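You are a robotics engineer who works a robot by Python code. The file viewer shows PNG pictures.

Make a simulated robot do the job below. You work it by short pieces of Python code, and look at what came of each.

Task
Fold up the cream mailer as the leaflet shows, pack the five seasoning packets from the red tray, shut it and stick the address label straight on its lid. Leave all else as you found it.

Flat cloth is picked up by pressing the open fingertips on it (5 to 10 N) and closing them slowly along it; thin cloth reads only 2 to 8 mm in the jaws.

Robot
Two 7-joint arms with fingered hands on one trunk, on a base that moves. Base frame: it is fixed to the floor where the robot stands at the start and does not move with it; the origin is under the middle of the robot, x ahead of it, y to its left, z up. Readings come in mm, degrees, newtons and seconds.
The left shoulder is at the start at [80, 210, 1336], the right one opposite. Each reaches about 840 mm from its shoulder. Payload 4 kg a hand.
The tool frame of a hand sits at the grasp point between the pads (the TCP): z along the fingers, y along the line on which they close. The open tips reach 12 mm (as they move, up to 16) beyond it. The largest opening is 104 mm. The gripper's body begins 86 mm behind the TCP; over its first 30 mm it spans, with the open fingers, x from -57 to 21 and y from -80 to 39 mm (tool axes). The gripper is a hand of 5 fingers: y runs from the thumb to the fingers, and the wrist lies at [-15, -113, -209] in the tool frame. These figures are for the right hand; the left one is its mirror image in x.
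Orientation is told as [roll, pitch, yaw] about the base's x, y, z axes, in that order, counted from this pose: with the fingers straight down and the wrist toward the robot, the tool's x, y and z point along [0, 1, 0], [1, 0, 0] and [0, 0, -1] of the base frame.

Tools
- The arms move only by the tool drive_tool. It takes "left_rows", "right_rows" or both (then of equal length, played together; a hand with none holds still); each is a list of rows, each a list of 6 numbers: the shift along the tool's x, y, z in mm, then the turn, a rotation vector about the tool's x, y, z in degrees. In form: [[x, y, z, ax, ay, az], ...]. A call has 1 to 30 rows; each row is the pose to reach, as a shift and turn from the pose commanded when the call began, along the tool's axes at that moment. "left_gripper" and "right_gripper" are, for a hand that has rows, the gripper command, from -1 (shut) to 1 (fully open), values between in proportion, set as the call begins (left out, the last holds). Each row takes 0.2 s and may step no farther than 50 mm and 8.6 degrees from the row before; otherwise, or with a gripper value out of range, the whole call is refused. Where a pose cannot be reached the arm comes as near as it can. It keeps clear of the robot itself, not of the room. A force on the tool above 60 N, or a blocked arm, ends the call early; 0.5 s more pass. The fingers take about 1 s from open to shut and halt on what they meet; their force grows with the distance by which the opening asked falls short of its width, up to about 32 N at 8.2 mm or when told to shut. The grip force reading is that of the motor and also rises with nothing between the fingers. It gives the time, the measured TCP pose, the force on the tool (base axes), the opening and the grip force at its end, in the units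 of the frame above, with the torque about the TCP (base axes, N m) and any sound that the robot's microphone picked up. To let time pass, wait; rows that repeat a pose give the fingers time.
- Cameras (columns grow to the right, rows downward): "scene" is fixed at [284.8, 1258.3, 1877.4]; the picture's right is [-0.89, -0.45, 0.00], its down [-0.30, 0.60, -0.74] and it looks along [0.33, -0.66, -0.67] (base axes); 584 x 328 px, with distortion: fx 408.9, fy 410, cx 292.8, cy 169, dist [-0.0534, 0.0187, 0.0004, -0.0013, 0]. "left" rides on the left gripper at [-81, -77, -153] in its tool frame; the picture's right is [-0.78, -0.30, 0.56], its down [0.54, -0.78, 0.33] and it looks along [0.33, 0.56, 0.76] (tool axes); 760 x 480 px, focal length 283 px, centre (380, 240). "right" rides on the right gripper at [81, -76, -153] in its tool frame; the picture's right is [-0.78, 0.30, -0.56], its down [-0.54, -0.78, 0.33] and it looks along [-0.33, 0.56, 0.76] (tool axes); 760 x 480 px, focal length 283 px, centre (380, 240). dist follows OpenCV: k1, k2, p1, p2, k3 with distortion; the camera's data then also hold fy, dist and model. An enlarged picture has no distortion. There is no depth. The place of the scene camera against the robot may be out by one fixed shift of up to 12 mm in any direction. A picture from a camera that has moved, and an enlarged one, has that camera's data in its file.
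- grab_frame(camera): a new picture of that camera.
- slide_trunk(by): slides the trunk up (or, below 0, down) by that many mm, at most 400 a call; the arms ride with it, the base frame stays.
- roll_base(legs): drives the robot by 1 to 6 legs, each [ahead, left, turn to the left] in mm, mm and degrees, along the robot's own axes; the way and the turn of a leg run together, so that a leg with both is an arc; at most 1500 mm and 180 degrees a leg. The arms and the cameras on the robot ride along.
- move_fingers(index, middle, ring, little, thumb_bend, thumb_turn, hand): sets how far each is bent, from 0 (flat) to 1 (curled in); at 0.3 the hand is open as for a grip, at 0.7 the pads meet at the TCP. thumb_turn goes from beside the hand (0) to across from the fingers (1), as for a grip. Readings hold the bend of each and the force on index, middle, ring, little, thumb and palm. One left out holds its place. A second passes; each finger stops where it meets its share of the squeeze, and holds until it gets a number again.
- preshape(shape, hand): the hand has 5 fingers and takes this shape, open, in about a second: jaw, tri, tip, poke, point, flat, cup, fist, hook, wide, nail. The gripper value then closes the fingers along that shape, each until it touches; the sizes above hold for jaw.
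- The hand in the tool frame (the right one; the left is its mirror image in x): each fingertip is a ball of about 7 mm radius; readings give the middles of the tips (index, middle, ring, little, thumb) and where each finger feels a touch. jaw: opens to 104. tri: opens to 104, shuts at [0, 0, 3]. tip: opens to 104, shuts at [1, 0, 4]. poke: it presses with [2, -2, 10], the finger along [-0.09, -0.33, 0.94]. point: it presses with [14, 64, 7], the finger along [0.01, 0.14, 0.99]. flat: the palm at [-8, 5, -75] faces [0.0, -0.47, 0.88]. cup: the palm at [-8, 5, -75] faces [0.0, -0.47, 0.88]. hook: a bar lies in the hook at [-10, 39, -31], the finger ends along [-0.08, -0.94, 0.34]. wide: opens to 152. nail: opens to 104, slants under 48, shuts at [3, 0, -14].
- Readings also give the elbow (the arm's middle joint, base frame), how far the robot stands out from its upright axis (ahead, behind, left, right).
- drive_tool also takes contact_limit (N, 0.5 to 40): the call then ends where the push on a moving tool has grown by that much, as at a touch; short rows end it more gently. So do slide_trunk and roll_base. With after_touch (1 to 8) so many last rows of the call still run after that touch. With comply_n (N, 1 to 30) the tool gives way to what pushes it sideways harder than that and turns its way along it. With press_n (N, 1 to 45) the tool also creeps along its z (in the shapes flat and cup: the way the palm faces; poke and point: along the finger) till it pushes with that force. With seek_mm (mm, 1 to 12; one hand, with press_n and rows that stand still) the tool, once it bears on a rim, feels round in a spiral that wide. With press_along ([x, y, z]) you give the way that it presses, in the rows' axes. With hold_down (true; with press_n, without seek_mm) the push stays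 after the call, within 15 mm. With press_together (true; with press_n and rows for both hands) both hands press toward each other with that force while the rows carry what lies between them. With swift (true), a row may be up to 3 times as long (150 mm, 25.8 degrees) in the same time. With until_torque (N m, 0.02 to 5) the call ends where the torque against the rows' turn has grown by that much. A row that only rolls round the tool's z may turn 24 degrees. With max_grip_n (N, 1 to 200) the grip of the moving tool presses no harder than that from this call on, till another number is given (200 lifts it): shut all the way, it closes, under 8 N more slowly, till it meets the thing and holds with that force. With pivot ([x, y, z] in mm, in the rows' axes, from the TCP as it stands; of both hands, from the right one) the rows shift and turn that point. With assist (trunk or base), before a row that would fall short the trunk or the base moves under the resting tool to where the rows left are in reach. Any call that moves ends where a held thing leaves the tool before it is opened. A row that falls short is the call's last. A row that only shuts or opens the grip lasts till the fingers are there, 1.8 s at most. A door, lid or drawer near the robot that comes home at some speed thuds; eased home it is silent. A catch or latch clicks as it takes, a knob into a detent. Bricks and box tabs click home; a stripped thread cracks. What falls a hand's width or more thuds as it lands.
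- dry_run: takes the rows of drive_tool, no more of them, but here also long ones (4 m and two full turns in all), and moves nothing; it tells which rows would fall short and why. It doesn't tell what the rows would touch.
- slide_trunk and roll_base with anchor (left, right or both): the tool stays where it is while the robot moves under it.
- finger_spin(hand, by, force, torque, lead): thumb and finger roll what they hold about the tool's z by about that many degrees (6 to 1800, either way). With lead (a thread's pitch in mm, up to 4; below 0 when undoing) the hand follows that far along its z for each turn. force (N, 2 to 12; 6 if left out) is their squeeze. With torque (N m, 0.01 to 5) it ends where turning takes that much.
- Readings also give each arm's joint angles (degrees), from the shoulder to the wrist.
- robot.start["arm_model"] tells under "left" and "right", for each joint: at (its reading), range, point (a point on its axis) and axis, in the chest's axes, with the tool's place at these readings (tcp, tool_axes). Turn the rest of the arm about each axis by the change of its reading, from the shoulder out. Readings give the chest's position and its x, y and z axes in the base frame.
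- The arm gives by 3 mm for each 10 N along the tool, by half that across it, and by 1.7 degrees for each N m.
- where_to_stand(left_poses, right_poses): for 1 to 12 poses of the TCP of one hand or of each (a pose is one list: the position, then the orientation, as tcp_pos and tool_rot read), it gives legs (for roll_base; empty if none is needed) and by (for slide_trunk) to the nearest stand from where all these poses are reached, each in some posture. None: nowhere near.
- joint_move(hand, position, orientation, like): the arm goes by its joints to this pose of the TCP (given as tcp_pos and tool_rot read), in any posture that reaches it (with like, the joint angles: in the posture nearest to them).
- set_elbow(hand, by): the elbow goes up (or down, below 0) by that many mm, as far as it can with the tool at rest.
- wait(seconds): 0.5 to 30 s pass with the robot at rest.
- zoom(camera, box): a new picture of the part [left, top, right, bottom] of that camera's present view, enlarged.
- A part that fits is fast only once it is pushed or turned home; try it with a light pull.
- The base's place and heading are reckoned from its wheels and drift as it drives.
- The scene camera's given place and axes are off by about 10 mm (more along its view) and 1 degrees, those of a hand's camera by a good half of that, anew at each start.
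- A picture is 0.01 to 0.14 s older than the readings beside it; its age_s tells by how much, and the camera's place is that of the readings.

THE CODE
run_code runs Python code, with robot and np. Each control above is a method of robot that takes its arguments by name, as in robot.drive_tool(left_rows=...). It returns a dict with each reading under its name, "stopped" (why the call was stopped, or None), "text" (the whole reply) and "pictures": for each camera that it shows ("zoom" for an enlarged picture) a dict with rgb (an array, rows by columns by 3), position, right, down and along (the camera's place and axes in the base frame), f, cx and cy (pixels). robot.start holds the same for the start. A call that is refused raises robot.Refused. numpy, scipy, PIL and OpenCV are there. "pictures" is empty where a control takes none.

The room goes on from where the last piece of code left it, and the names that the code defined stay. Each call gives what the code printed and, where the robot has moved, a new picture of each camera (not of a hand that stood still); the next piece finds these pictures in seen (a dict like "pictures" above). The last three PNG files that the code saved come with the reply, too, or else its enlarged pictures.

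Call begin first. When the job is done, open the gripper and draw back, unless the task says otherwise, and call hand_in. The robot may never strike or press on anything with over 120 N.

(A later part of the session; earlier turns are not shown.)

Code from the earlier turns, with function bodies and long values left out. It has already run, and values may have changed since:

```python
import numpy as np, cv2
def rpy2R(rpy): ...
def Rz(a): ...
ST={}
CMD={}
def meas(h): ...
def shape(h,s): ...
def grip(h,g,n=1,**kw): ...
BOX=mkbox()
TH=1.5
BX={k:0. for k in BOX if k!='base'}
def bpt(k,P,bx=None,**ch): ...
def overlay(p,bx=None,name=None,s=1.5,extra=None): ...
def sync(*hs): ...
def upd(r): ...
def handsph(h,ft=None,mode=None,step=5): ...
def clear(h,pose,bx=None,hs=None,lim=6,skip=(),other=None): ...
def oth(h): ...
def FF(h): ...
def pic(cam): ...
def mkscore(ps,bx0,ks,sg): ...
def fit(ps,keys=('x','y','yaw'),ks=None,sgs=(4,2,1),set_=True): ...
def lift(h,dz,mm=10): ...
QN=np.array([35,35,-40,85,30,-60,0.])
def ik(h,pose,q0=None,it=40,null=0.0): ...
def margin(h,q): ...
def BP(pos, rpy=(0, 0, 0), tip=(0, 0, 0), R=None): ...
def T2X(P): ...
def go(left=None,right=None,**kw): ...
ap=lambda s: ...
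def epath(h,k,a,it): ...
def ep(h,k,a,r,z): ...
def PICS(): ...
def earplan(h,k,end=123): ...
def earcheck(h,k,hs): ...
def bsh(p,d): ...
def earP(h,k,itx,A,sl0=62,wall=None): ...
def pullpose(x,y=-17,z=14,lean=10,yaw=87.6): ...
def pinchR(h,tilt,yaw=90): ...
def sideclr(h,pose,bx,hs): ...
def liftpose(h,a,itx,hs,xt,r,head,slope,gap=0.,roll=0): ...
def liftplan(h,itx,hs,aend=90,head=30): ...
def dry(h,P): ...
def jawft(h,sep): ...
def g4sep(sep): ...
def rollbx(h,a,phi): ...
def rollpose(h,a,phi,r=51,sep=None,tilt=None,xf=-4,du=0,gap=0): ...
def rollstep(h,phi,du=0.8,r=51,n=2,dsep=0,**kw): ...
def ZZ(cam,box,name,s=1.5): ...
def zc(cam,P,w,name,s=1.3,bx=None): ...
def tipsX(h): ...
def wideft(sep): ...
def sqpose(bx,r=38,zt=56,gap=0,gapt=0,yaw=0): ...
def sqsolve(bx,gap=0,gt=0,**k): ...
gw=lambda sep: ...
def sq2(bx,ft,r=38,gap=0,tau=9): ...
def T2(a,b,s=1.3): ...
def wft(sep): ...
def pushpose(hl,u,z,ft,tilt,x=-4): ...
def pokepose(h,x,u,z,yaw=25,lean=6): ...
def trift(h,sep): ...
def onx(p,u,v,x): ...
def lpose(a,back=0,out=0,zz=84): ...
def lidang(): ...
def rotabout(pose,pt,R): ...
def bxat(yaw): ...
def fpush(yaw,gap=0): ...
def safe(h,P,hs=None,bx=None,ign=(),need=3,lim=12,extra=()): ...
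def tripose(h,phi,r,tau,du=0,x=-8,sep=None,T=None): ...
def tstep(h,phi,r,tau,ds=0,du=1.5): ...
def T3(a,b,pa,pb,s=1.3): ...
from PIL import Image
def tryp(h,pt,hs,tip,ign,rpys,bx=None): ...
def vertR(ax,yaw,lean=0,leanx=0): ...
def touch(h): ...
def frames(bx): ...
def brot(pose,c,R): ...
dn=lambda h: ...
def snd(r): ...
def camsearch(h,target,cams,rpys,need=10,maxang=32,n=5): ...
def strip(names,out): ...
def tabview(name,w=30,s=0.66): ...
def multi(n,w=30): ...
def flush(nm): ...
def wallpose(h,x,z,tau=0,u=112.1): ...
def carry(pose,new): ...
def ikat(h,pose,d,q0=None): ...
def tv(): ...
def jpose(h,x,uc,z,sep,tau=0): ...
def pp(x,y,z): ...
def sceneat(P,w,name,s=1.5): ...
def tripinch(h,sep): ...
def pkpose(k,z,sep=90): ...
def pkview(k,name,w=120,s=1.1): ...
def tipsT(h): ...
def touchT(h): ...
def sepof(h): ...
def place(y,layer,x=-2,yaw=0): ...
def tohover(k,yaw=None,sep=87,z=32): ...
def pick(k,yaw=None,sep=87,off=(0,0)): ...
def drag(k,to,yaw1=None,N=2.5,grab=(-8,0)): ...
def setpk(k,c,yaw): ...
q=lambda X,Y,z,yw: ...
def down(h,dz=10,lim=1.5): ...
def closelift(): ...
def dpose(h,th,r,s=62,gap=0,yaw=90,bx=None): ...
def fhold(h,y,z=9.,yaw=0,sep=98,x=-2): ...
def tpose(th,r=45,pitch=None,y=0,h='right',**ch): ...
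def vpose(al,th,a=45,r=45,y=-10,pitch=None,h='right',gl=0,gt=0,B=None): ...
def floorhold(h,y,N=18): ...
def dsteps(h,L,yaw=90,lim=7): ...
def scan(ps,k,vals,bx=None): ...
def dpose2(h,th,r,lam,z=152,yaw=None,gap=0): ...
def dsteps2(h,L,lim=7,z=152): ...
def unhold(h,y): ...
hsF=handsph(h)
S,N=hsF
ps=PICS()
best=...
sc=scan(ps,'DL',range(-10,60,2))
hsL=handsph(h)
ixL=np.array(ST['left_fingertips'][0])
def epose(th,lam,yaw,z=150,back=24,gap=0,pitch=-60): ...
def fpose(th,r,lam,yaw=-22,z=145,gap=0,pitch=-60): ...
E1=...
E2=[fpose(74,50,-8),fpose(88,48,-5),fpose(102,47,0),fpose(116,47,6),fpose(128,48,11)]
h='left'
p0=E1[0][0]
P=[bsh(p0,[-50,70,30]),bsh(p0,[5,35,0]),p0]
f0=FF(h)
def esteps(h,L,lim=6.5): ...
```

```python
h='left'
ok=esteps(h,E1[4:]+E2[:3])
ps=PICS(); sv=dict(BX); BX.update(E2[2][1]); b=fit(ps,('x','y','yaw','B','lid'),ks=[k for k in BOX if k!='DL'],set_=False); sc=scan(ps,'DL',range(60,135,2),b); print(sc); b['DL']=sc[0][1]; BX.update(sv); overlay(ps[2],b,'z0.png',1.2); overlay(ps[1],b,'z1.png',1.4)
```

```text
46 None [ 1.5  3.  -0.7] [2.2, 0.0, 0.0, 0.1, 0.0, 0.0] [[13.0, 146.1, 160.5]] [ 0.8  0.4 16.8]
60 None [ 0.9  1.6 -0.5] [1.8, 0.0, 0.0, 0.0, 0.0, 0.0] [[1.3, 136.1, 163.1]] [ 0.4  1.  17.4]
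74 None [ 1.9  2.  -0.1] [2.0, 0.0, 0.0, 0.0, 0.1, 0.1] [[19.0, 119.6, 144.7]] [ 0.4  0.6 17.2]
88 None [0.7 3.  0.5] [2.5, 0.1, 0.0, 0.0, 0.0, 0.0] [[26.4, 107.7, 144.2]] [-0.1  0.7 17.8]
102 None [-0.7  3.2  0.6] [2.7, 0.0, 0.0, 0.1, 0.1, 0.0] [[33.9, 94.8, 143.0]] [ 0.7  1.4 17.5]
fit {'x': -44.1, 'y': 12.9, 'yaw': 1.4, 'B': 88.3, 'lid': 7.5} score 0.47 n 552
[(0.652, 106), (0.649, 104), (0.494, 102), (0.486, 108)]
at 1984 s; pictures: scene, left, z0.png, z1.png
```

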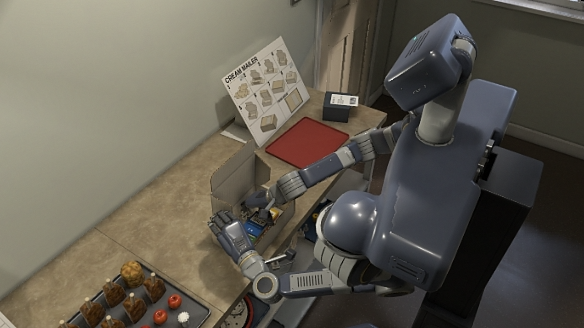

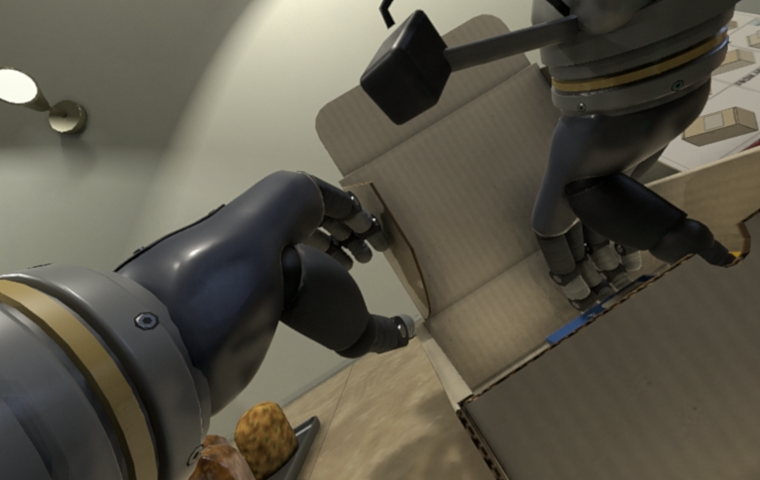

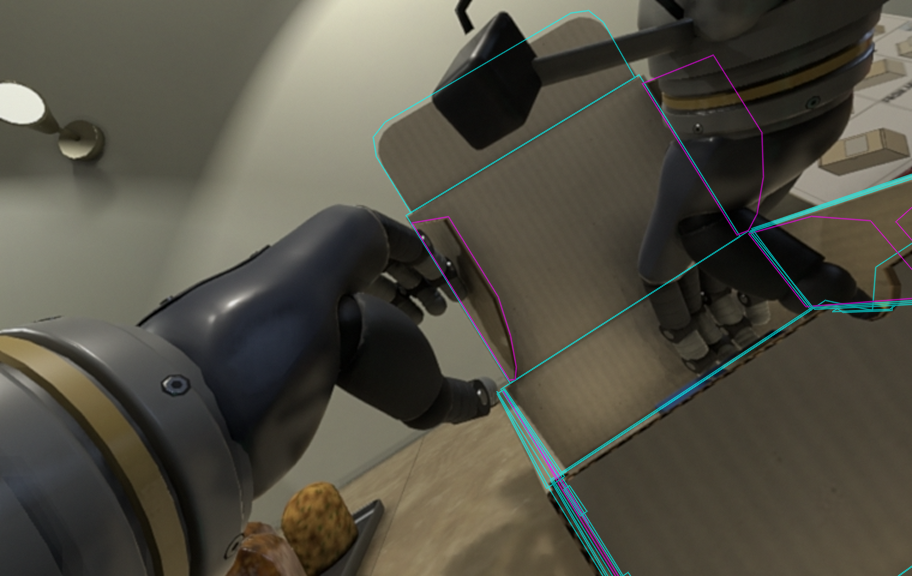

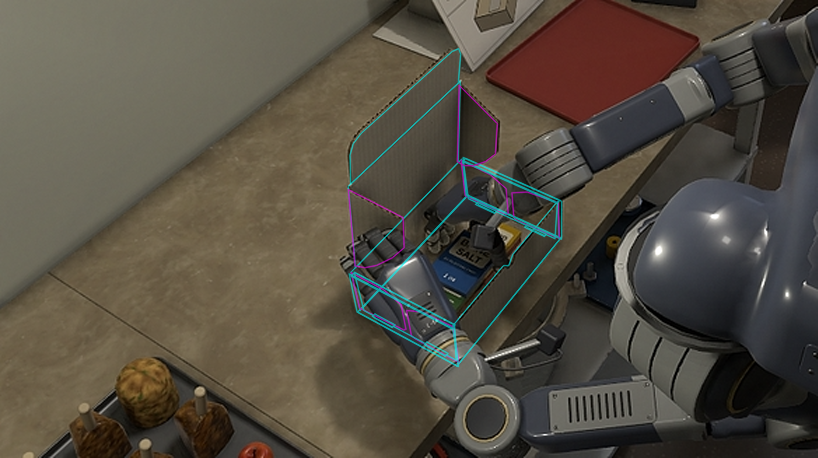

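```python
h='left'
ok=esteps(h,[fpose(114,46,-1),fpose(124,46,3)])
upd(robot.wait(seconds=1.0))
ps=PICS(); sv=dict(BX); BX.update(fpose(124,46,3)[1]); b=fit(ps,('x','y','yaw','B','lid'),ks=[k for k in BOX if k!='DL'],set_=False); sc=scan(ps,'DL',range(90,150,2),b); print(sc); BX.update(sv)
ok=esteps(h,[fpose(108,46,-3),fpose(90,46,-6),fpose(74,48,-6)]); go(left=bsh(CMD[h],[-50,10,0]),mm=10,hold=3)
ps=PICS(); BX.update(lid=8,DL=88); b=fit(ps,('x','y','yaw','B','lid'),ks=[k for k in BOX if k!='DL']); sc=scan(ps,'DL',range(60,120,1)); print(sc); BX['DL']=sc[0][1]; print(scan(ps,'DR',range(70,115,1))); overlay(ps[2],BX,'z0.png',1.2); overlay(ps[1],BX,'z1.png',1.4)
```

```text
114 None [0.  3.5 0.7] [2.8, 0.0, 0.1, 0.1, 0.0, 0.0] [[35.6, 88.0, 142.0]] [ 0.6  0.5 16.7]
124 None [-1.7  3.5  0.9] [2.9, 0.0, 0.0, 0.1, 0.1, 0.1] [[41.9, 77.9, 142.3]] [-0.3  0.6 16.2]
fit {'x': -44.1, 'y': 12.9, 'yaw': 1.4, 'B': 88.1, 'lid': 4.5} score 0.47 n 561
[(0.542, 132), (0.497, 134), (0.479, 130), (0.398, 136)]
108 None [-0.8  0.5 -0.4] [0.7, 0.0, 0.0, 0.0, 0.1, 0.1] [[33.0, 87.7, 143.5]] [ 0.7  1.4 16.9]
90 None [-0.8 -0.8  1.2] [0.1, 0.0, 0.0, 0.1, 0.0, 0.1] [] [ 0.1  1.5 17.6]
74 None [ 0.6  0.  -0.6] [0.0, 0.1, 0.0, 0.0, 0.0, 0.0] [] [ 0.4  1.2 17.9]
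fit {'x': -44.1, 'y': 13.0, 'yaw': 1.4, 'B': 86.0, 'lid': 9.2} score 0.47 n 658
[(0.539, 92), (0.531, 93), (0.524, 91), (0.505, 94)]
[(0.585, 93), (0.582, 92), (0.581, 94), (0.573, 91)]
at 1995 s; pictures: scene, left, z0.png, z1.png
```

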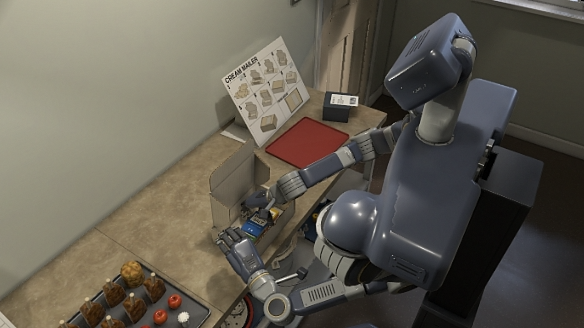

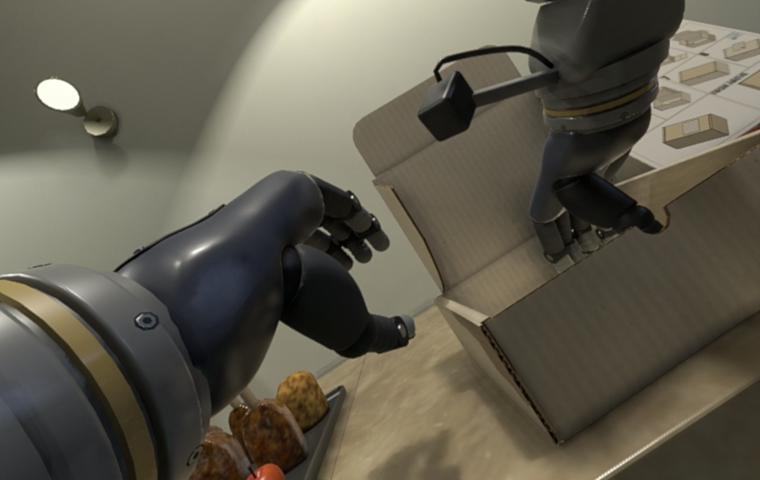

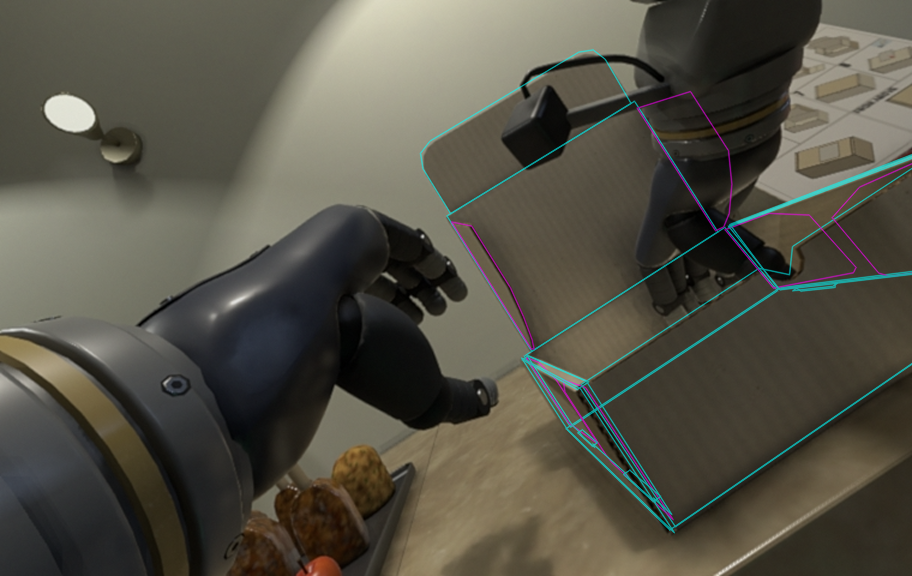

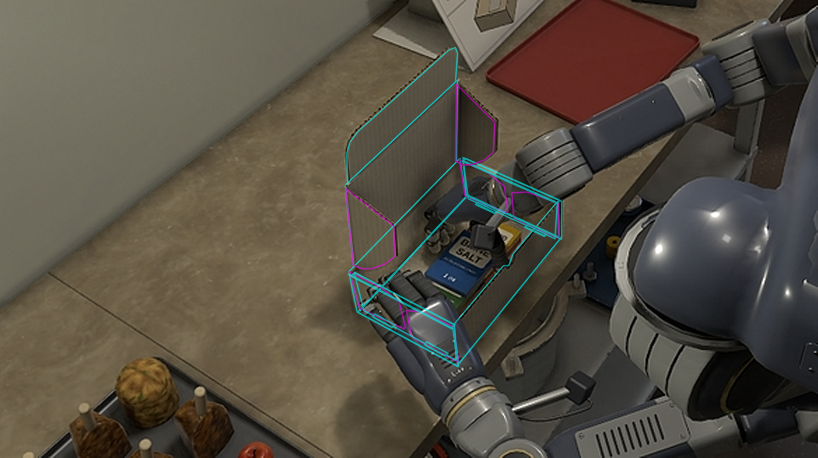

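```python
BX['DR']=93
h='left'; P=[BP([-120,230,170],(0,-40,-40))]; safe(h,P,need=8); go(left=P,mm=20)
h='right'; lift(h,12,mm=3); sync(h)
P=[fhold(h,-15,88,x=-4),fhold(h,-15,105,x=-25),fhold(h,-15,170,x=-70)]; safe(h,P,need=3,ign=[('*','base'),('*','table')],lim=20)
for i in range(2):
    r=go(right=P,mm=12)
    if not r['stopped']: break
shape(h,'tri'); grip(h,g4sep(50),3); hsT=handsph(h)
ps=PICS(); fit(ps,('x','y','yaw','B','lid','tuck','DL','DR'),sgs=(2,1))
tpn=tripinch(h,16.5)
def tpose(th,lam,lead=0,r=45,y=-15):
    ch=dict(tuck=th,lid=90-BX['B']-lam); f=T2X(bpt('tuck',[289.7+r,y,-TH/2],**ch)); return BP(f,(0,-(th-lam+lead),0),tip=tpn),dict(BX,**ch),f
l0=90-BX['B']-BX['lid']; t0=BX['tuck']; print(l0,t0)
TS=[tpose(t0,l0),tpose(12,l0-1,10),tpose(25,l0,8),tpose(40,l0+3,4),tpose(55,l0+7,0),tpose(70,6,0),tpose(85,11,0),tpose(97,14,0),tpose(106,16,-2)]
hsC=handsph(h,trift(h,16.5))
for p,b_,f in TS:
    q_,e=ik(h,p,QN,null=1); c=clear(h,p,b_,hsC,lim=30,other=oth(h)); print(round(b_['tuck']),f.round(),dict(sorted(((k,v) for k,v in c.items() if k[1]!='tuck' or k[0][2:]!='2'),key=lambda kv:kv[1])[:4]),e,round(margin(h,q_)))
print(dry(h,[t[0] for t in TS])['text'][:200])
```

```text
safe left min 12 {} 
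  sync right [3.7 0.3]
safe right min 7.8 {('th2', 'F'): (7.8, 3), ('th1', 'F'): (7.8, 3), ('md1', 'lid'): (10.0, 7), ('md0', 'lid'): (10.0, 7), ('md2', 'B'): (11.1, 0)} 
fit {'x': -45.1, 'y': 13.3, 'yaw': 0.9, 'B': 87.7, 'lid': 8.0, 'tuck': -0.6, 'DL': 94.5, 'DR': 95.7} score 0.49 n 1094
-5.696397905505579 -0.6147608210799568
-1 [ 58. -15. 261.] {('ix1', 'tuck'): 7.1, ('rg1', 'tuck'): 12.4, ('th1', 'tuck'): 12.4, ('md1', 'tuck'): 14.2} 0.0 16
12 [ 46. -15. 258.] {('ix1', 'tuck'): 3.6, ('md1', 'tuck'): 11.9, ('rg1', 'tuck'): 12.5, ('th1', 'tuck'): 15.7} 0.0 27
25 [ 40. -15. 254.] {('ix1', 'tuck'): 4.3, ('md1', 'tuck'): 12.4, ('rg1', 'tuck'): 12.5, ('th1', 'tuck'): 15.1} 0.0 31
40 [ 40. -15. 249.] {('ix1', 'tuck'): 5.8, ('rg1', 'tuck'): 12.4, ('md1', 'tuck'): 13.3, ('th1', 'tuck'): 13.8} 0.0 32
55 [ 44. -15. 243.] {('ix1', 'tuck'): 7.1, ('rg1', 'tuck'): 12.4, ('th1', 'tuck'): 12.4, ('md1', 'tuck'): 14.2} 0.0 35
70 [ 52. -15. 235.] {('ix1', 'tuck'): 7.1, ('rg1', 'tuck'): 12.4, ('th1', 'tuck'): 12.4, ('md1', 'tuck'): 14.2} 0.0 42
85 [ 61. -15. 226.] {('ix1', 'tuck'): 7.1, ('rg1', 'tuck'): 12.4, ('th1', 'tuck'): 12.4, ('md1', 'tuck'): 14.2} 0.0 49
97 [ 67. -15. 218.] {('ix1', 'tuck'): 7.1, ('rg1', 'tuck'): 12.4, ('th1', 'tuck'): 12.4, ('md1', 'tuck'): 14.2} 0.0 62
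106 [ 72. -15. 211.] {('ix1', 'tuck'): 7.7, ('th1', 'tuck'): 11.7, ('rg1', 'tuck'): 12.4, ('md1', 'tuck'): 14.5} 0.0 59
every row is in reach
right fingertips at the last pose, as now bent (base frame): [[839.0, 570.0, 1097.0], [836.0, 552.0, 1097.0], [776.0, 541.0, 1066.0], [768.0, 530.0, 1065.0], [835.0, 561.0, 1046.0]]
every row is in reach
right fingertips at the last pose, as now bent (base frame): [[839.0, 570.0, 1097.0], [836.0, 552.0, 1097.0], [776.0, 541.0, 1066.0], [768.0, 530.0, 1065.0], [835.0, 561.0, 1046.
at 2006 s; pictures: scene, right, left, 2172_zoom.png
```

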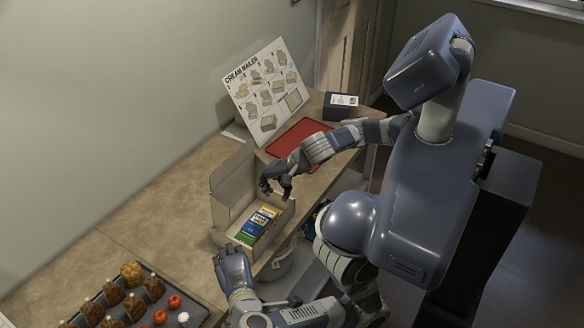

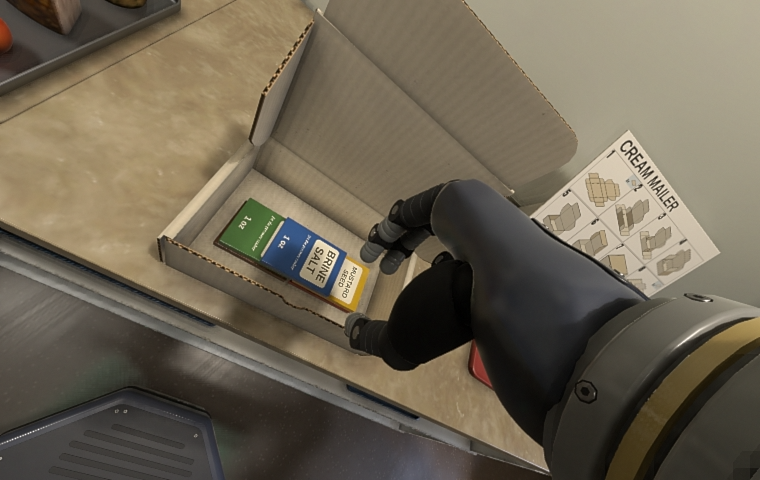

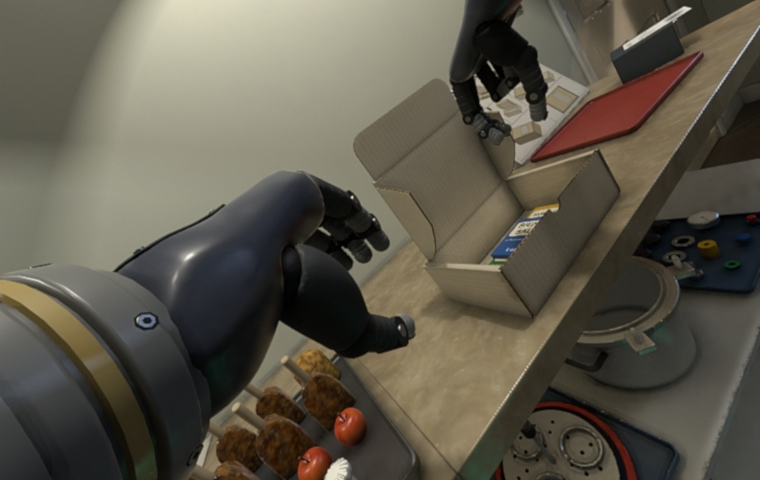

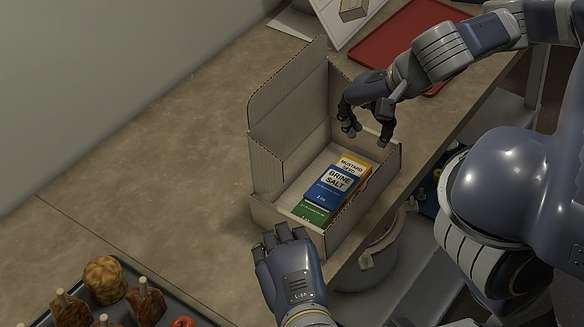

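```python
h='right'
for p,b_,f in TS[-3:]: print({k:v for k,v in clear(h,p,b_,hsC,lim=50,other=oth(h)).items() if k[1] not in('tuck','lid')and v<35})
p0=TS[0][0]; P=[bsh(p0,[-90,0,30]),bsh(p0,[-50,0,50]),bsh(p0,[-4,0,42]),p0]; safe(h,P,hsT,need=8,lim=20); go(right=P,mm=18,hold=2); f0=FF(h)
print(tipsX(h)[[0,1,4]].round(1).tolist())
r=go(right=[CMD[h]]*4,right_gripper=g4sep(26)); r=go(right=[CMD[h]]*4,right_gripper=-1,max_grip_n=20); print((FF(h)-f0).round(1),ST['right_finger forces'],sepof(h),touch(h))
def tsteps(L,lim=16):
    for p,b_,f in L:
        r=go(right=p,mm=3,deg=3,hold=1); print(round(b_['tuck']),r['stopped'],(FF(h)-f0).round(1),ST['right_finger forces'],sepof(h),ST['right_torque'])
        if r['stopped'] or np.linalg.norm(FF(h)-f0)>lim: return False
    return True
ok=tsteps(TS[1:5])
ps=PICS(); sv=dict(BX); BX.update(TS[4][1]); b=fit(ps,('x','y','yaw','B','lid'),ks=[k for k in BOX if k!='tuck'],set_=False); sc=scan(ps,'tuck',range(0,90,2),b); print(sc); b['tuck']=sc[0][1]; BX.update(sv); overlay(ps[2],b,'z0.png',1.2); overlay(ps[1],b,'z1.png',1.4)
```

```text
{}
{}
{('wrist', 'F'): 24.7}
safe right min 12.6 {('rg2', 'tuck'): (12.6, 27), ('rg1', 'tuck'): (12.6, 27), ('md2', 'tuck'): (16.9, 25), ('th2', 'tuck'): (17.7, 27), ('ix2', 'tuck'): (18.2, 25)} 
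[[86.6, -6.9, 262.2], [85.3, -24.9, 262.2], [35.2, -16.4, 259.3]]
[0.  0.1 0.3] [10.3, 7.8, 0.0, 0.0, 18.3, 0.0] 12.0 [[61.2, -7.9, 259.5], [61.7, -23.9, 260.2], None, None, [58.6, -15.5, 259.7]]
12 None [0.  0.5 0.4] [10.7, 9.4, 0.0, 0.1, 20.1, 0.1] 13.0 [0.01, 0.08, -0.03]
25 None [-1.  -0.1  0.6] [11.9, 9.0, 0.0, 0.0, 21.1, 0.0] 12.8 [0.02, 0.12, 0.01]
40 None [-3.  -0.1  6.1] [13.3, 10.0, 0.1, 0.0, 23.2, 0.0] 12.3 [0.04, 0.16, 0.01]
  !off right [7.7 0.4]
55 None [-4.  -0.8  9.7] [13.2, 10.3, 0.0, 0.1, 21.0, 0.1] 12.8 [0.06, 0.13, -0.04]
fit {'x': -37.0, 'y': 13.8, 'yaw': 1.1, 'B': 85.6, 'lid': 14.2} score 0.52 n 751
[(0.698, 24), (0.689, 26), (0.667, 22), (0.578, 20)]
at 2019 s; pictures: scene, right, z0.png, z1.png
```

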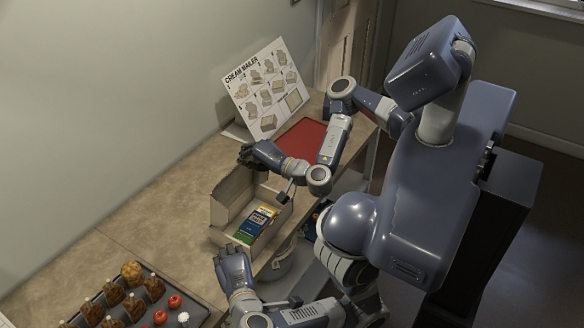

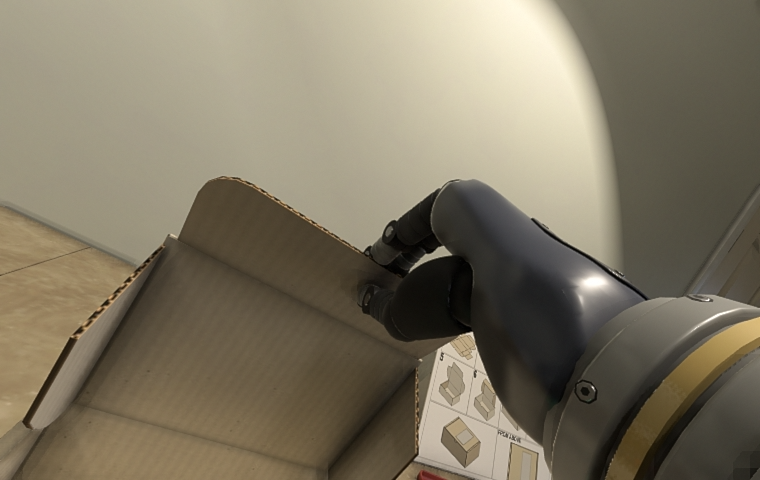

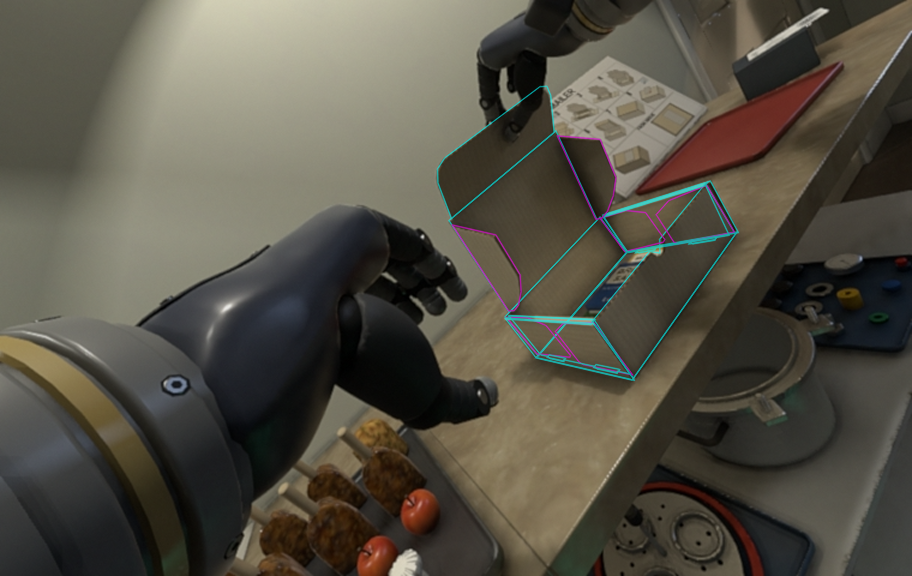

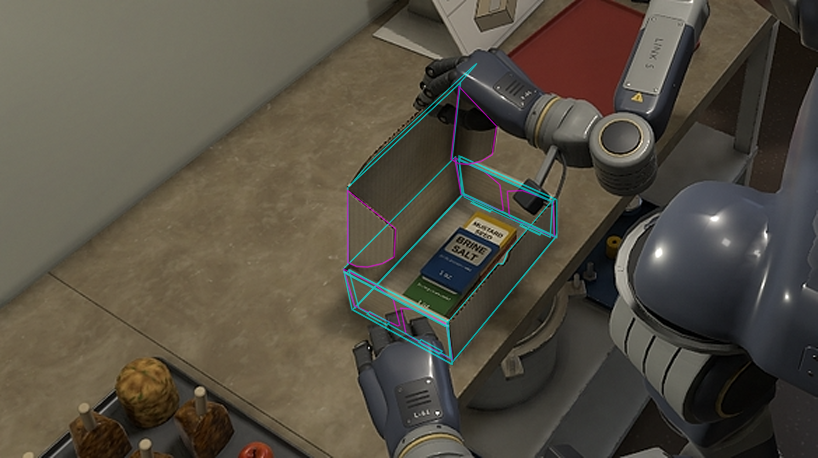

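```python
h='right'; BX.update(b)
def pinchrel():
    tp=tipsX('right'); c=((tp[0]+tp[1])/2+tp[4])/2; o=T2X(bpt('tuck',[289.7,c[1],-TH/2])); return c,np.linalg.norm(c-o),np.degrees(np.arctan2(o[0]-c[0],c[2]-o[2]))
print(pinchrel(),90-BX['B']-BX['lid'])
def tp2(th,lam,pitch,r,y): return tpose(th,lam,-pitch-(th-lam),r=r,y=y)
c,r_,a=pinchrel()
L=[tp2(55,-9,-66,r_,c[1]),tp2(68,-5,-76,r_,c[1]),tp2(80,0,-82,r_,c[1])]
for p,b_,f in L: print(f.round(),{k:v for k,v in clear(h,p,b_,hsC,lim=30,other=oth(h)).items() if k[1] not in('tuck',)})
ok=tsteps(L,lim=18)
def look(keys=('x','y','yaw','B','lid'),lams=(-16,-8,0,8),rng=range(0,130,2),show=True):
    ps=PICS(); best=None; sv=dict(BX)
    for lam in lams:
        BX.update(sv); BX['lid']=90-BX['B']-lam; b=fit(ps,keys,ks=[k for k in BOX if k!='tuck'],set_=False); f,n=mkscore(ps,b,[k for k in BOX if k!='tuck'],1.5)
        if best is None or f(b)>best[0]: best=(f(b),b)
    b=best[1]; sc=scan(ps,'tuck',rng,b); print(sc); b['tuck']=sc[0][1]; BX.update(b)
    if show: overlay(ps[2],b,'z0.png',1.2); overlay(ps[1],b,'z1.png',1.4)
    return ps
ps=look(lams=(-14,-4)); print(pinchrel(),90-BX['B']-BX['lid'])
```

```text
(array([ 33.1, -18.5, 251. ]), 42.71905008158588, 30.379270061833004) -9.832733345715592
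[ 18. -19. 233.] {}
[ 26. -19. 228.] {}
[ 37. -19. 224.] {}
55 None [-1.8  0.6  3.8] [14.5, 10.2, 0.0, 0.1, 23.3, 0.0] 12.1 [0.13, 0.15, 0.0]
68 None [-0.5 -0.1  1.5] [16.4, 10.6, 0.1, 0.0, 26.5, 0.0] 13.0 [0.08, 0.24, 0.03]
80 None [-1.3  1.3  1.9] [13.5, 10.4, 0.1, 0.0, 23.6, 0.0] 12.6 [-0.07, 0.18, 0.01]
fit {'x': 24.4, 'y': 12.9, 'yaw': 8.6, 'B': 88.5, 'lid': 28.1} score 0.44 n 633
fit {'x': 24.3, 'y': 12.7, 'yaw': 8.6, 'B': 87.4, 'lid': 30.3} score 0.44 n 633
[(0.73, 28), (0.703, 30), (0.635, 26), (0.557, 32)]
(array([-25.6, -17.6, 224.1]), 43.11422696351842, 55.7305426943667) -27.68933969161906
at 2023 s; pictures: scene, right, z0.png, z1.png
```

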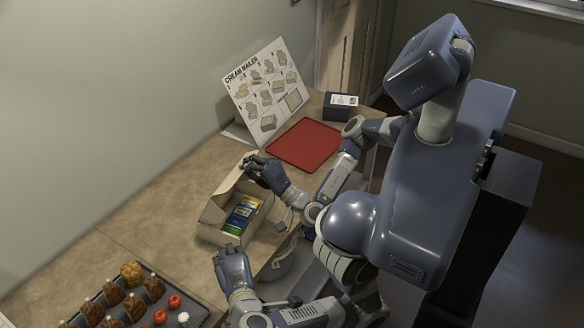

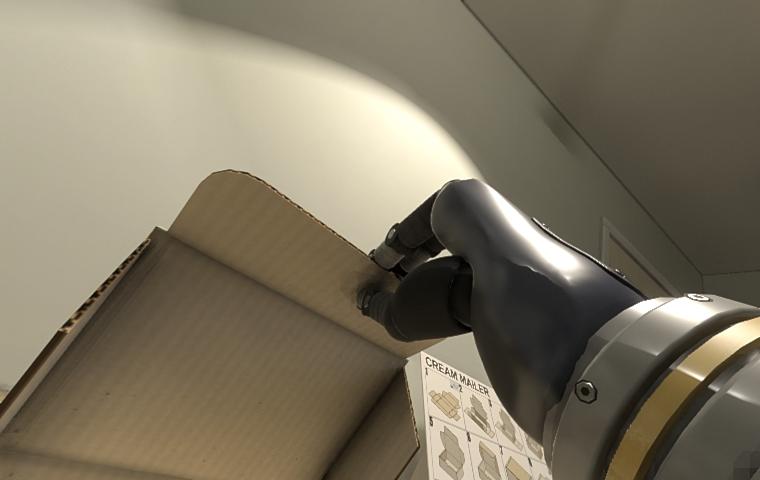

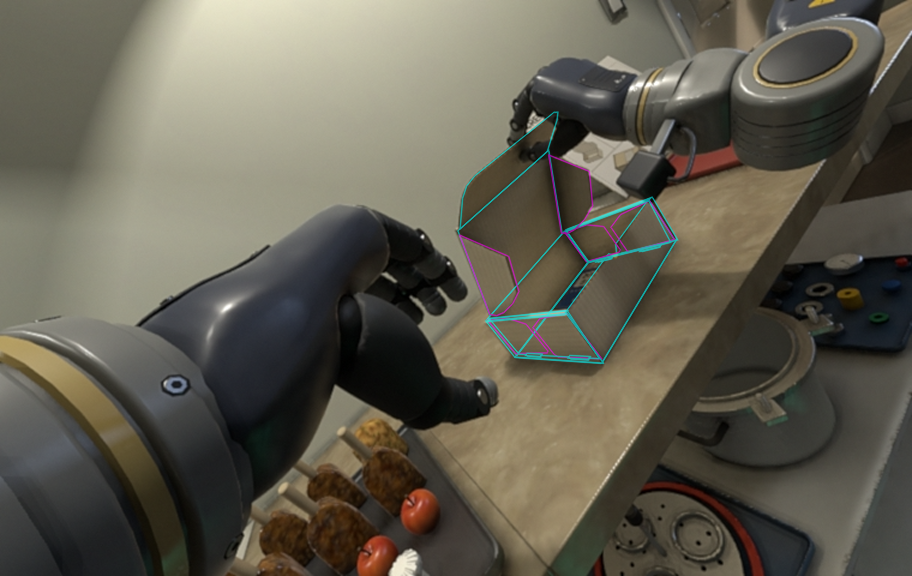

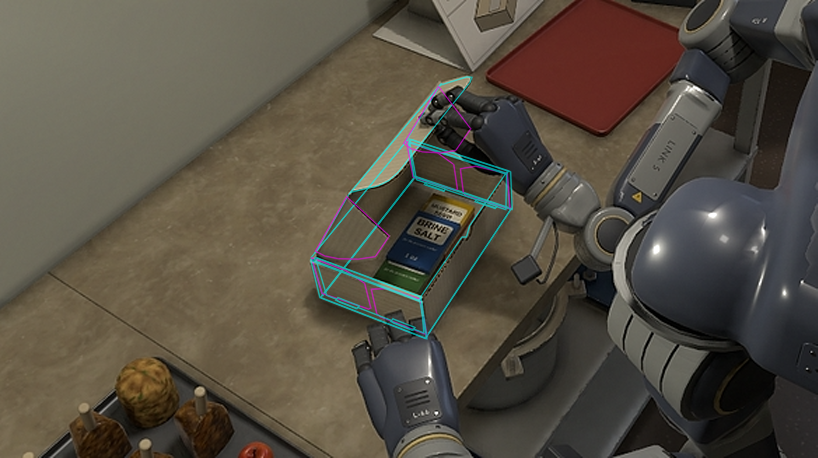

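```python
h='right'; c,r_,a=pinchrel(); r_=43; yy=c[1]
L=[tp2(16,-26,-50,r_,yy),tp2(12,-13,-33,r_,yy),tp2(17,-1,-30,r_,yy),tp2(28,7,-36,r_,yy)]
L2=[tp2(45,11,-46,r_,yy),tp2(65,14,-58,r_,yy),tp2(85,16,-70,r_,yy),tp2(105,17,-86,r_,yy)]
for p,b_,f in L+L2:
    q_,e=ik(h,p,QN,null=1); print(f.round(),{k:v for k,v in clear(h,p,b_,hsC,lim=30,other=oth(h)).items() if k[1] not in('tuck',)},e,round(margin(h,q_)))
print(dry(h,[t[0] for t in L+L2])['text'][:30])
ok=tsteps(L,lim=18)
ps=look(lams=(-4,6)); print(pinchrel(),90-BX['B']-BX['lid'])
```

```text
[-15. -18. 234.] {} 0.0 33
[ 27. -18. 252.] {} 0.0 40
[ 61. -18. 257.] {} 0.0 44
[ 79. -18. 255.] {} 0.0 51
[ 81. -18. 249.] {} 0.0 51
[ 79. -18. 239.] {} 0.0 54
[ 77. -18. 226.] {} 0.0 51
[ 77. -18. 212.] {('wrist', 'F'): 29.1} 0.0 66
every row is in reach
right fingertips at the last pose, as now bent (base frame): [[914.0, 566.0, 1079.0], [915.0, 548.0, 1080.0], [845.0, 532.0, 1074.0], [840.0, 520.0, 1072.0], [912.0, 560.0, 1067.0]]
every row is in reach
right fi
16 None [-0.2 -0.6  1.2] [12.2, 8.2, 0.1, 0.1, 19.0, 0.1] 12.6 [-0.01, -0.03, -0.05]
12 None [-0.2  0.2  0.2] [8.9, 8.6, 0.0, 0.0, 17.4, 0.0] 12.4 [-0.03, 0.01, 0.02]
17 None [-1.6  1.2  0.4] [10.1, 7.9, 0.0, 0.1, 18.7, 0.0] 11.8 [-0.01, 0.04, 0.0]
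28 None [-0.4 -0.3  2.8] [11.7, 8.6, 0.0, 0.1, 20.5, 0.0] 12.2 [-0.01, 0.1, 0.0]
fit {'x': 33.8, 'y': 8.3, 'yaw': 10.5, 'B': 85.3, 'lid': 4.5} score 0.46 n 820
fit {'x': 33.7, 'y': 8.4, 'yaw': 10.5, 'B': 84.6, 'lid': 5.6} score 0.46 n 821
[(0.657, 18), (0.63, 16), (0.62, 20), (0.546, 14)]
(array([ 70.1, -16.3, 256.6]), 41.56003532322182, 13.823332930311931) 0.11032489011237434
at 2035 s; pictures: scene, right, z0.png, z1.png
```

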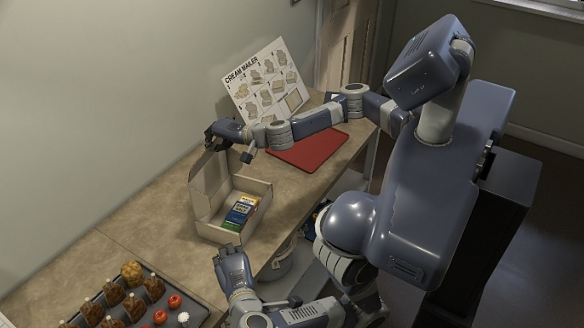

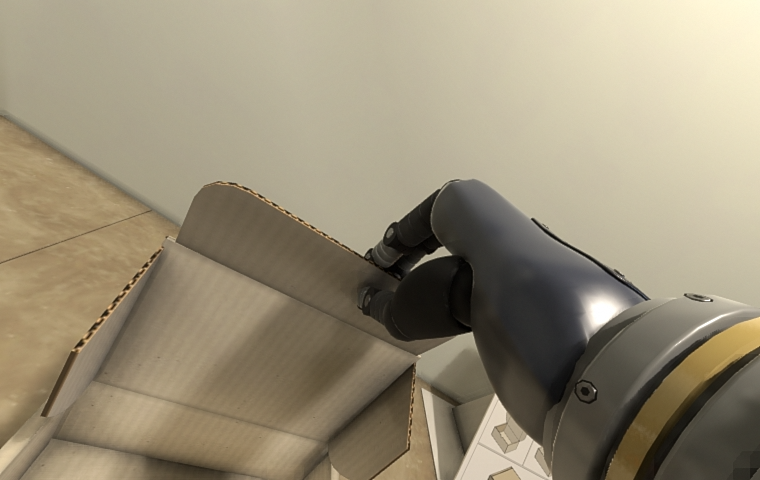

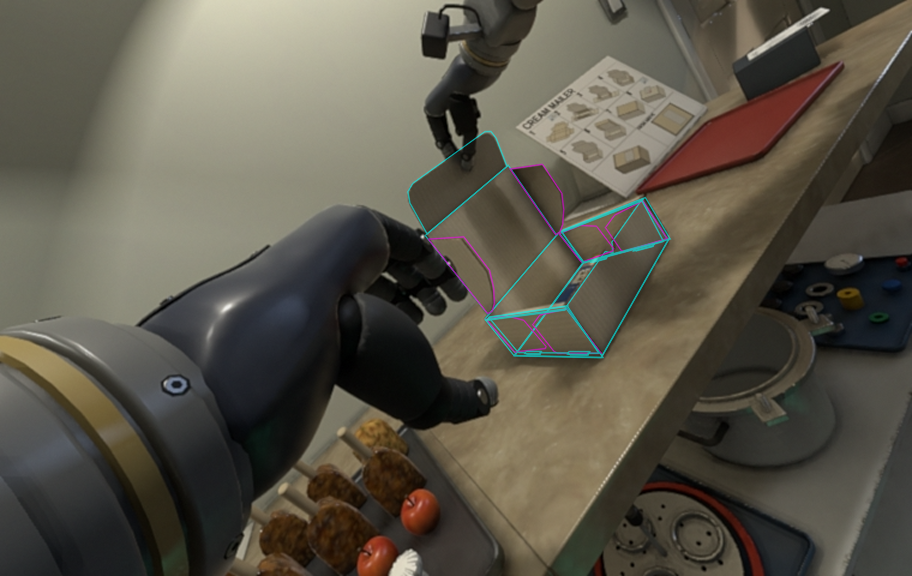

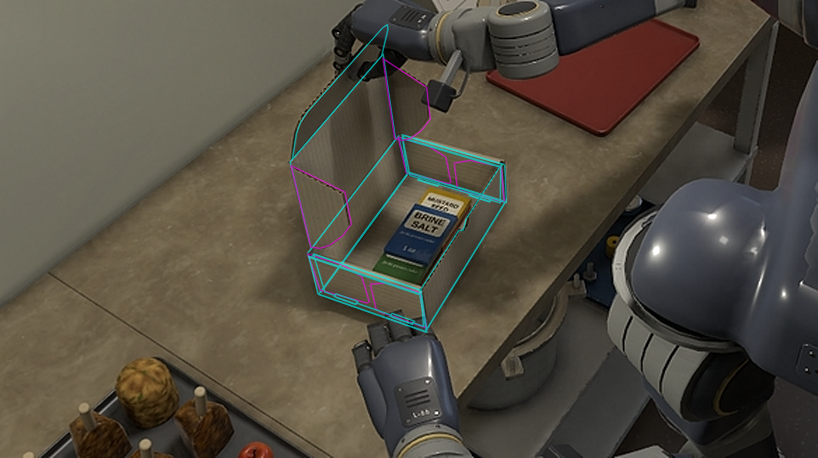

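```python
h='left'; hsL=handsph(h); ftL=np.array(ST['left_fingertips']); tipM=(ftL[0]+ftL[1])/2
BX['tilt']=0
def spose(x,z,u=112,pitch=-40): return BP([x,u,z],R=Rz(-90)@rpy2R([0,pitch,0]),tip=tipM)
P=[spose(-75,125,165),spose(-52,110),spose(-52,88)]
safe(h,P,hsL,need=5,lim=20,extra=[spose(-52,76)])
for th,lam,pt in((45,11,-46),(85,16,-70),(105,17,-86)):
    p,b_,f=tp2(th,lam,pt,41,-16); print({k:v for k,v in clear('right',p,b_,hsC,lim=30,other=(spose(-52,80),hsL)).items() if k[1]!='tuck'})
go(left=P,mm=15,hold=2); print(tipsX(h).round(1).tolist(),FF('right'))
r=go(left=[CMD[h]]*10,press_n=5,press_along=dn(h)); print(FF(h),ST['left_finger forces'],touch(h))
r=go(left=[CMD[h]]*8,press_n=12,press_along=dn(h)); print(FF(h),ST['left_finger forces'],touch(h),FF('right'))
ps=look(lams=(2,)); print(pinchrel(),90-BX['B']-BX['lid'])
```

```text
safe left min 7.7 {('md2', 'TL'): (7.7, 21), ('md2', 'IL'): (8.0, 21), ('md2', 'SL'): (8.1, 21), ('ix2', 'TL'): (9.1, 21), ('ix2', 'IL'): (9.3, 21)} 
{}
{}
{('wrist', 'F'): 26.1}
[[-61.5, 111.8, 90.2], [-44.0, 112.2, 88.9], [-28.7, 114.2, 93.9], [-12.4, 121.4, 103.1], [-54.7, 161.1, 50.3]] [-1.   0.5  3.4]
  !!resync left [12.2  0.4]
[-0.2  0.1  1.3] [3.7, 2.4, 0.0, 0.0, 0.0, 0.0] [[-61.8, 111.5, 71.8], [-44.0, 111.5, 71.7], None, None, None]
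[-0.3 -0.2 11.2] [6.5, 7.0, 0.0, 0.1, 0.0, 0.1] [[-62.3, 112.4, 72.5], [-44.0, 110.5, 71.7], None, None, None] [-0.8 -0.4  2.8]
fit {'x': 31.8, 'y': 7.3, 'yaw': 11.0, 'B': 84.4, 'lid': 5.1} score 0.47 n 666
[(0.638, 18), (0.621, 20), (0.567, 16), (0.539, 22)]
(array([ 71.1, -15.9, 255.4]), 40.829470620451836, 15.662808964420384) 0.49051134794495965
at 2044 s; pictures: scene, left, z0.png, z1.png
```

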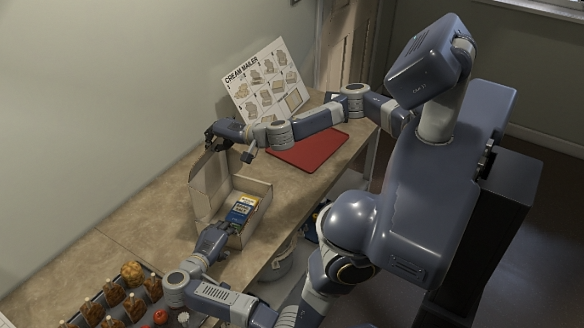

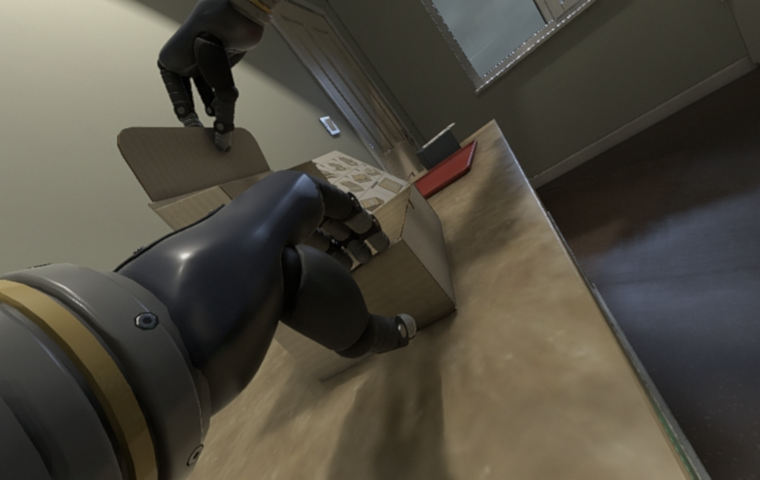

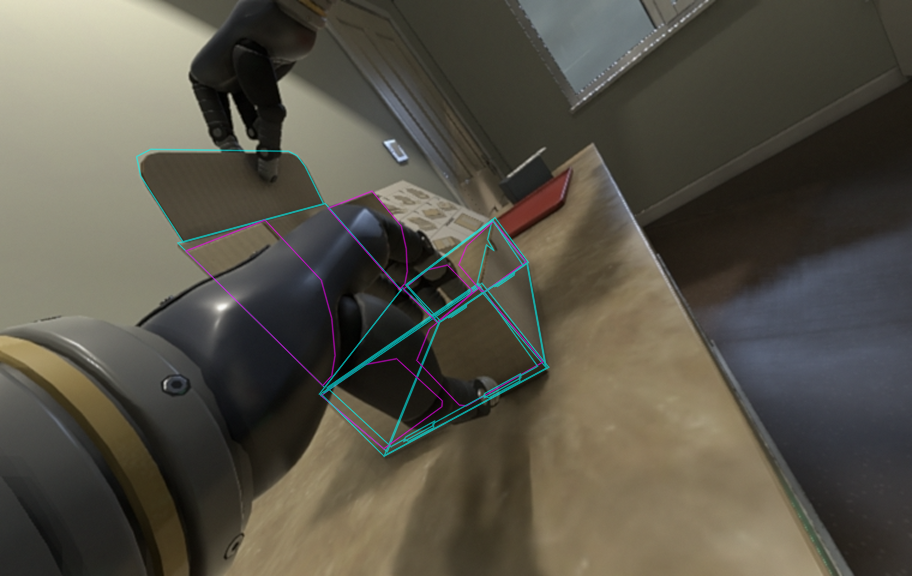

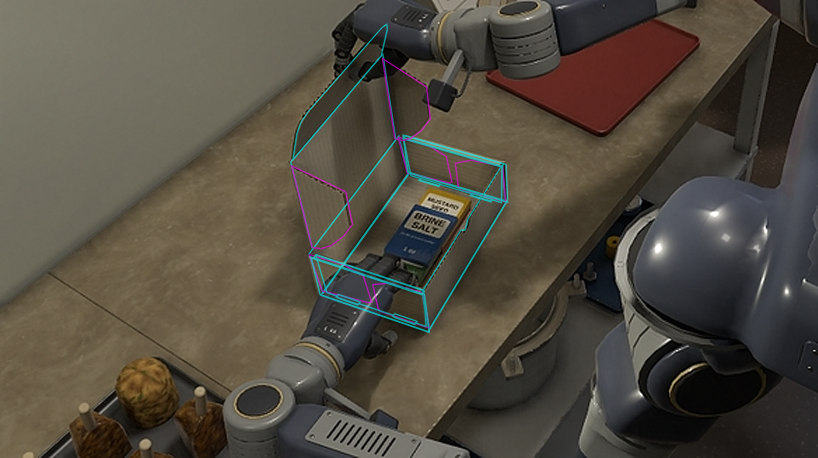

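```python
import inspect
r=robot.wait(seconds=0.5)
print(r['text'])
ps=look()
print(BX); print(pinchrel())
print(CMD)
```

```text
time_s: 2044.1
left_tcp_pos: [776.8, 703.7, 921.2]
left_tool_rot: [0.8, -40.9, -85.3]
left_wrist_force: [-0.5, -1.2, 13.3]
left_mean force: [-0.47, -1.48, 13.24]
left_torque: [-0.3, -0.08, 0.01]
left_width: 47.3
left_gripper_force: 0.1
left_shape: jaw
left_bend: [0.52, 0.51, 0.51, 0.52, 0.53, 1.0]
left_finger forces: [6.0, 7.4, 0.1, 0.1, 0.1, 0.0]
left_fingertips: [[-6.4, 31.4, 4.5], [10.7, 30.8, 4.1], [26.7, 31.9, -0.2], [43.0, 32.3, -11.8], [0.6, -32.0, 2.9]]
left_touch: [[-6.2, 28.2, 6.3], [10.6, 28.7, 10.1], -, -, -]
left_joint angles: [38.3, 22.6, -28.7, 66.7, 88.5, -90.5, -94.0]
left_elbow: [471.6, 894.5, 1003.6]
right_tcp_pos: [912.2, 561.7, 1120.6]
right_tool_rot: [0.1, -35.8, 3.1]
right_wrist_force: [-0.8, 0.2, 2.1]
right_mean force: [-0.87, -1.27, 2.65]
right_torque: [-0.02, 0.09, 0.0]
right_width: 0.3
right_gripper_force: 20.4
right_shape: tri
right_bend: [0.7, 0.7, 1.0, 1.0, 0.71, 1.0]
right_finger forces: [9.6, 10.7, 0.0, 0.0, 20.7, 0.0]
right_fingertips: [[9.8, 6.2, 3.3], [-9.6, 6.7, 3.4], [-25.5, -3.6, -66.5], [-37.1, -5.7, -70.6], [-0.3, -5.6, 2.5]]
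right_touch: [[8.5, 2.4, 2.6], [-10.2, 3.1, 2.3], -, -, [-0.4, -0.9, 3.2]]
right_joint angles: [24.7, 73.8, -88.6, 96.5, 4.5, -65.1, 78.1]
right_elbow: [591.1, 251.9, 1202.1]
trunk travel left (down, up): [-661.0, 179.0]
robot x, y, heading: [291.5, 629.8, -5.5]
stands out: [650.0, 270.0, 386.0, 412.0]
chest position: [294.5, 631.9, 1285.5]
chest axes: [[0.9955, -0.0945, -0.0009], [0.0945, 0.9955, 0.0003], [0.0009, -0.0003, 1.0]]
fit {'x': 32.5, 'y': 8.1, 'yaw': 11.2, 'B': 84.2, 'lid': 5.4} score 0.47 n 668
fit {'x': 32.5, 'y': 8.0, 'yaw': 11.2, 'B': 84.0, 'lid': 5.8} score 0.47 n 666
fit {'x': 32.5, 'y': 8.1, 'yaw': 11.2, 'B': 84.3, 'lid': 5.3} score 0.47 n 667
fit {'x': 32.6, 'y': 8.1, 'yaw': 11.2, 'B': 84.2, 'lid': 5.5} score 0.47 n 667
[(0.636, 18), (0.626, 20), (0.555, 16), (0.551, 22)]
{'F': 91.75070190912643, 'B': 83.96725653929468, 'lid': 5.833998812592206, 'tuck': 18, 'eFL': 91, 'eBL': 91, 'SL': 90, 'TL': 90, 'IL': 90, 'DL': 94.45849219530471, 'eFR': 91, 'eBR': 91, 'SR': 90, 'TR': 90, 'IR': 90, 'DR': 95.73935286869013, 'x': 32.498386626705496, 'y': 8.032483344980703, 'yaw': 11.236771989974592, 'z': 0, 'tilt': 0, 'roll': 0.0}
(array([ 70.2, -16.8, 255.4]), 41.095386666260254, 16.676055614069405)
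{'left': (array([776.3, 703.7, 918.1]), array([[ 1. ,  0.1,  0.1],
       [ 0.1, -0.8, -0.6],
       [ 0. ,  0.6, -0.8]])), 'right': (array([ 913.8,  562.7, 1120.1]), array([[-0.1,  0.8,  0.6],
       [ 1. ,  0. ,  0. ],
       [-0. ,  0.6, -0.8]]))}
at 2044 s; pictures: scene, z0.png, z1.png
```

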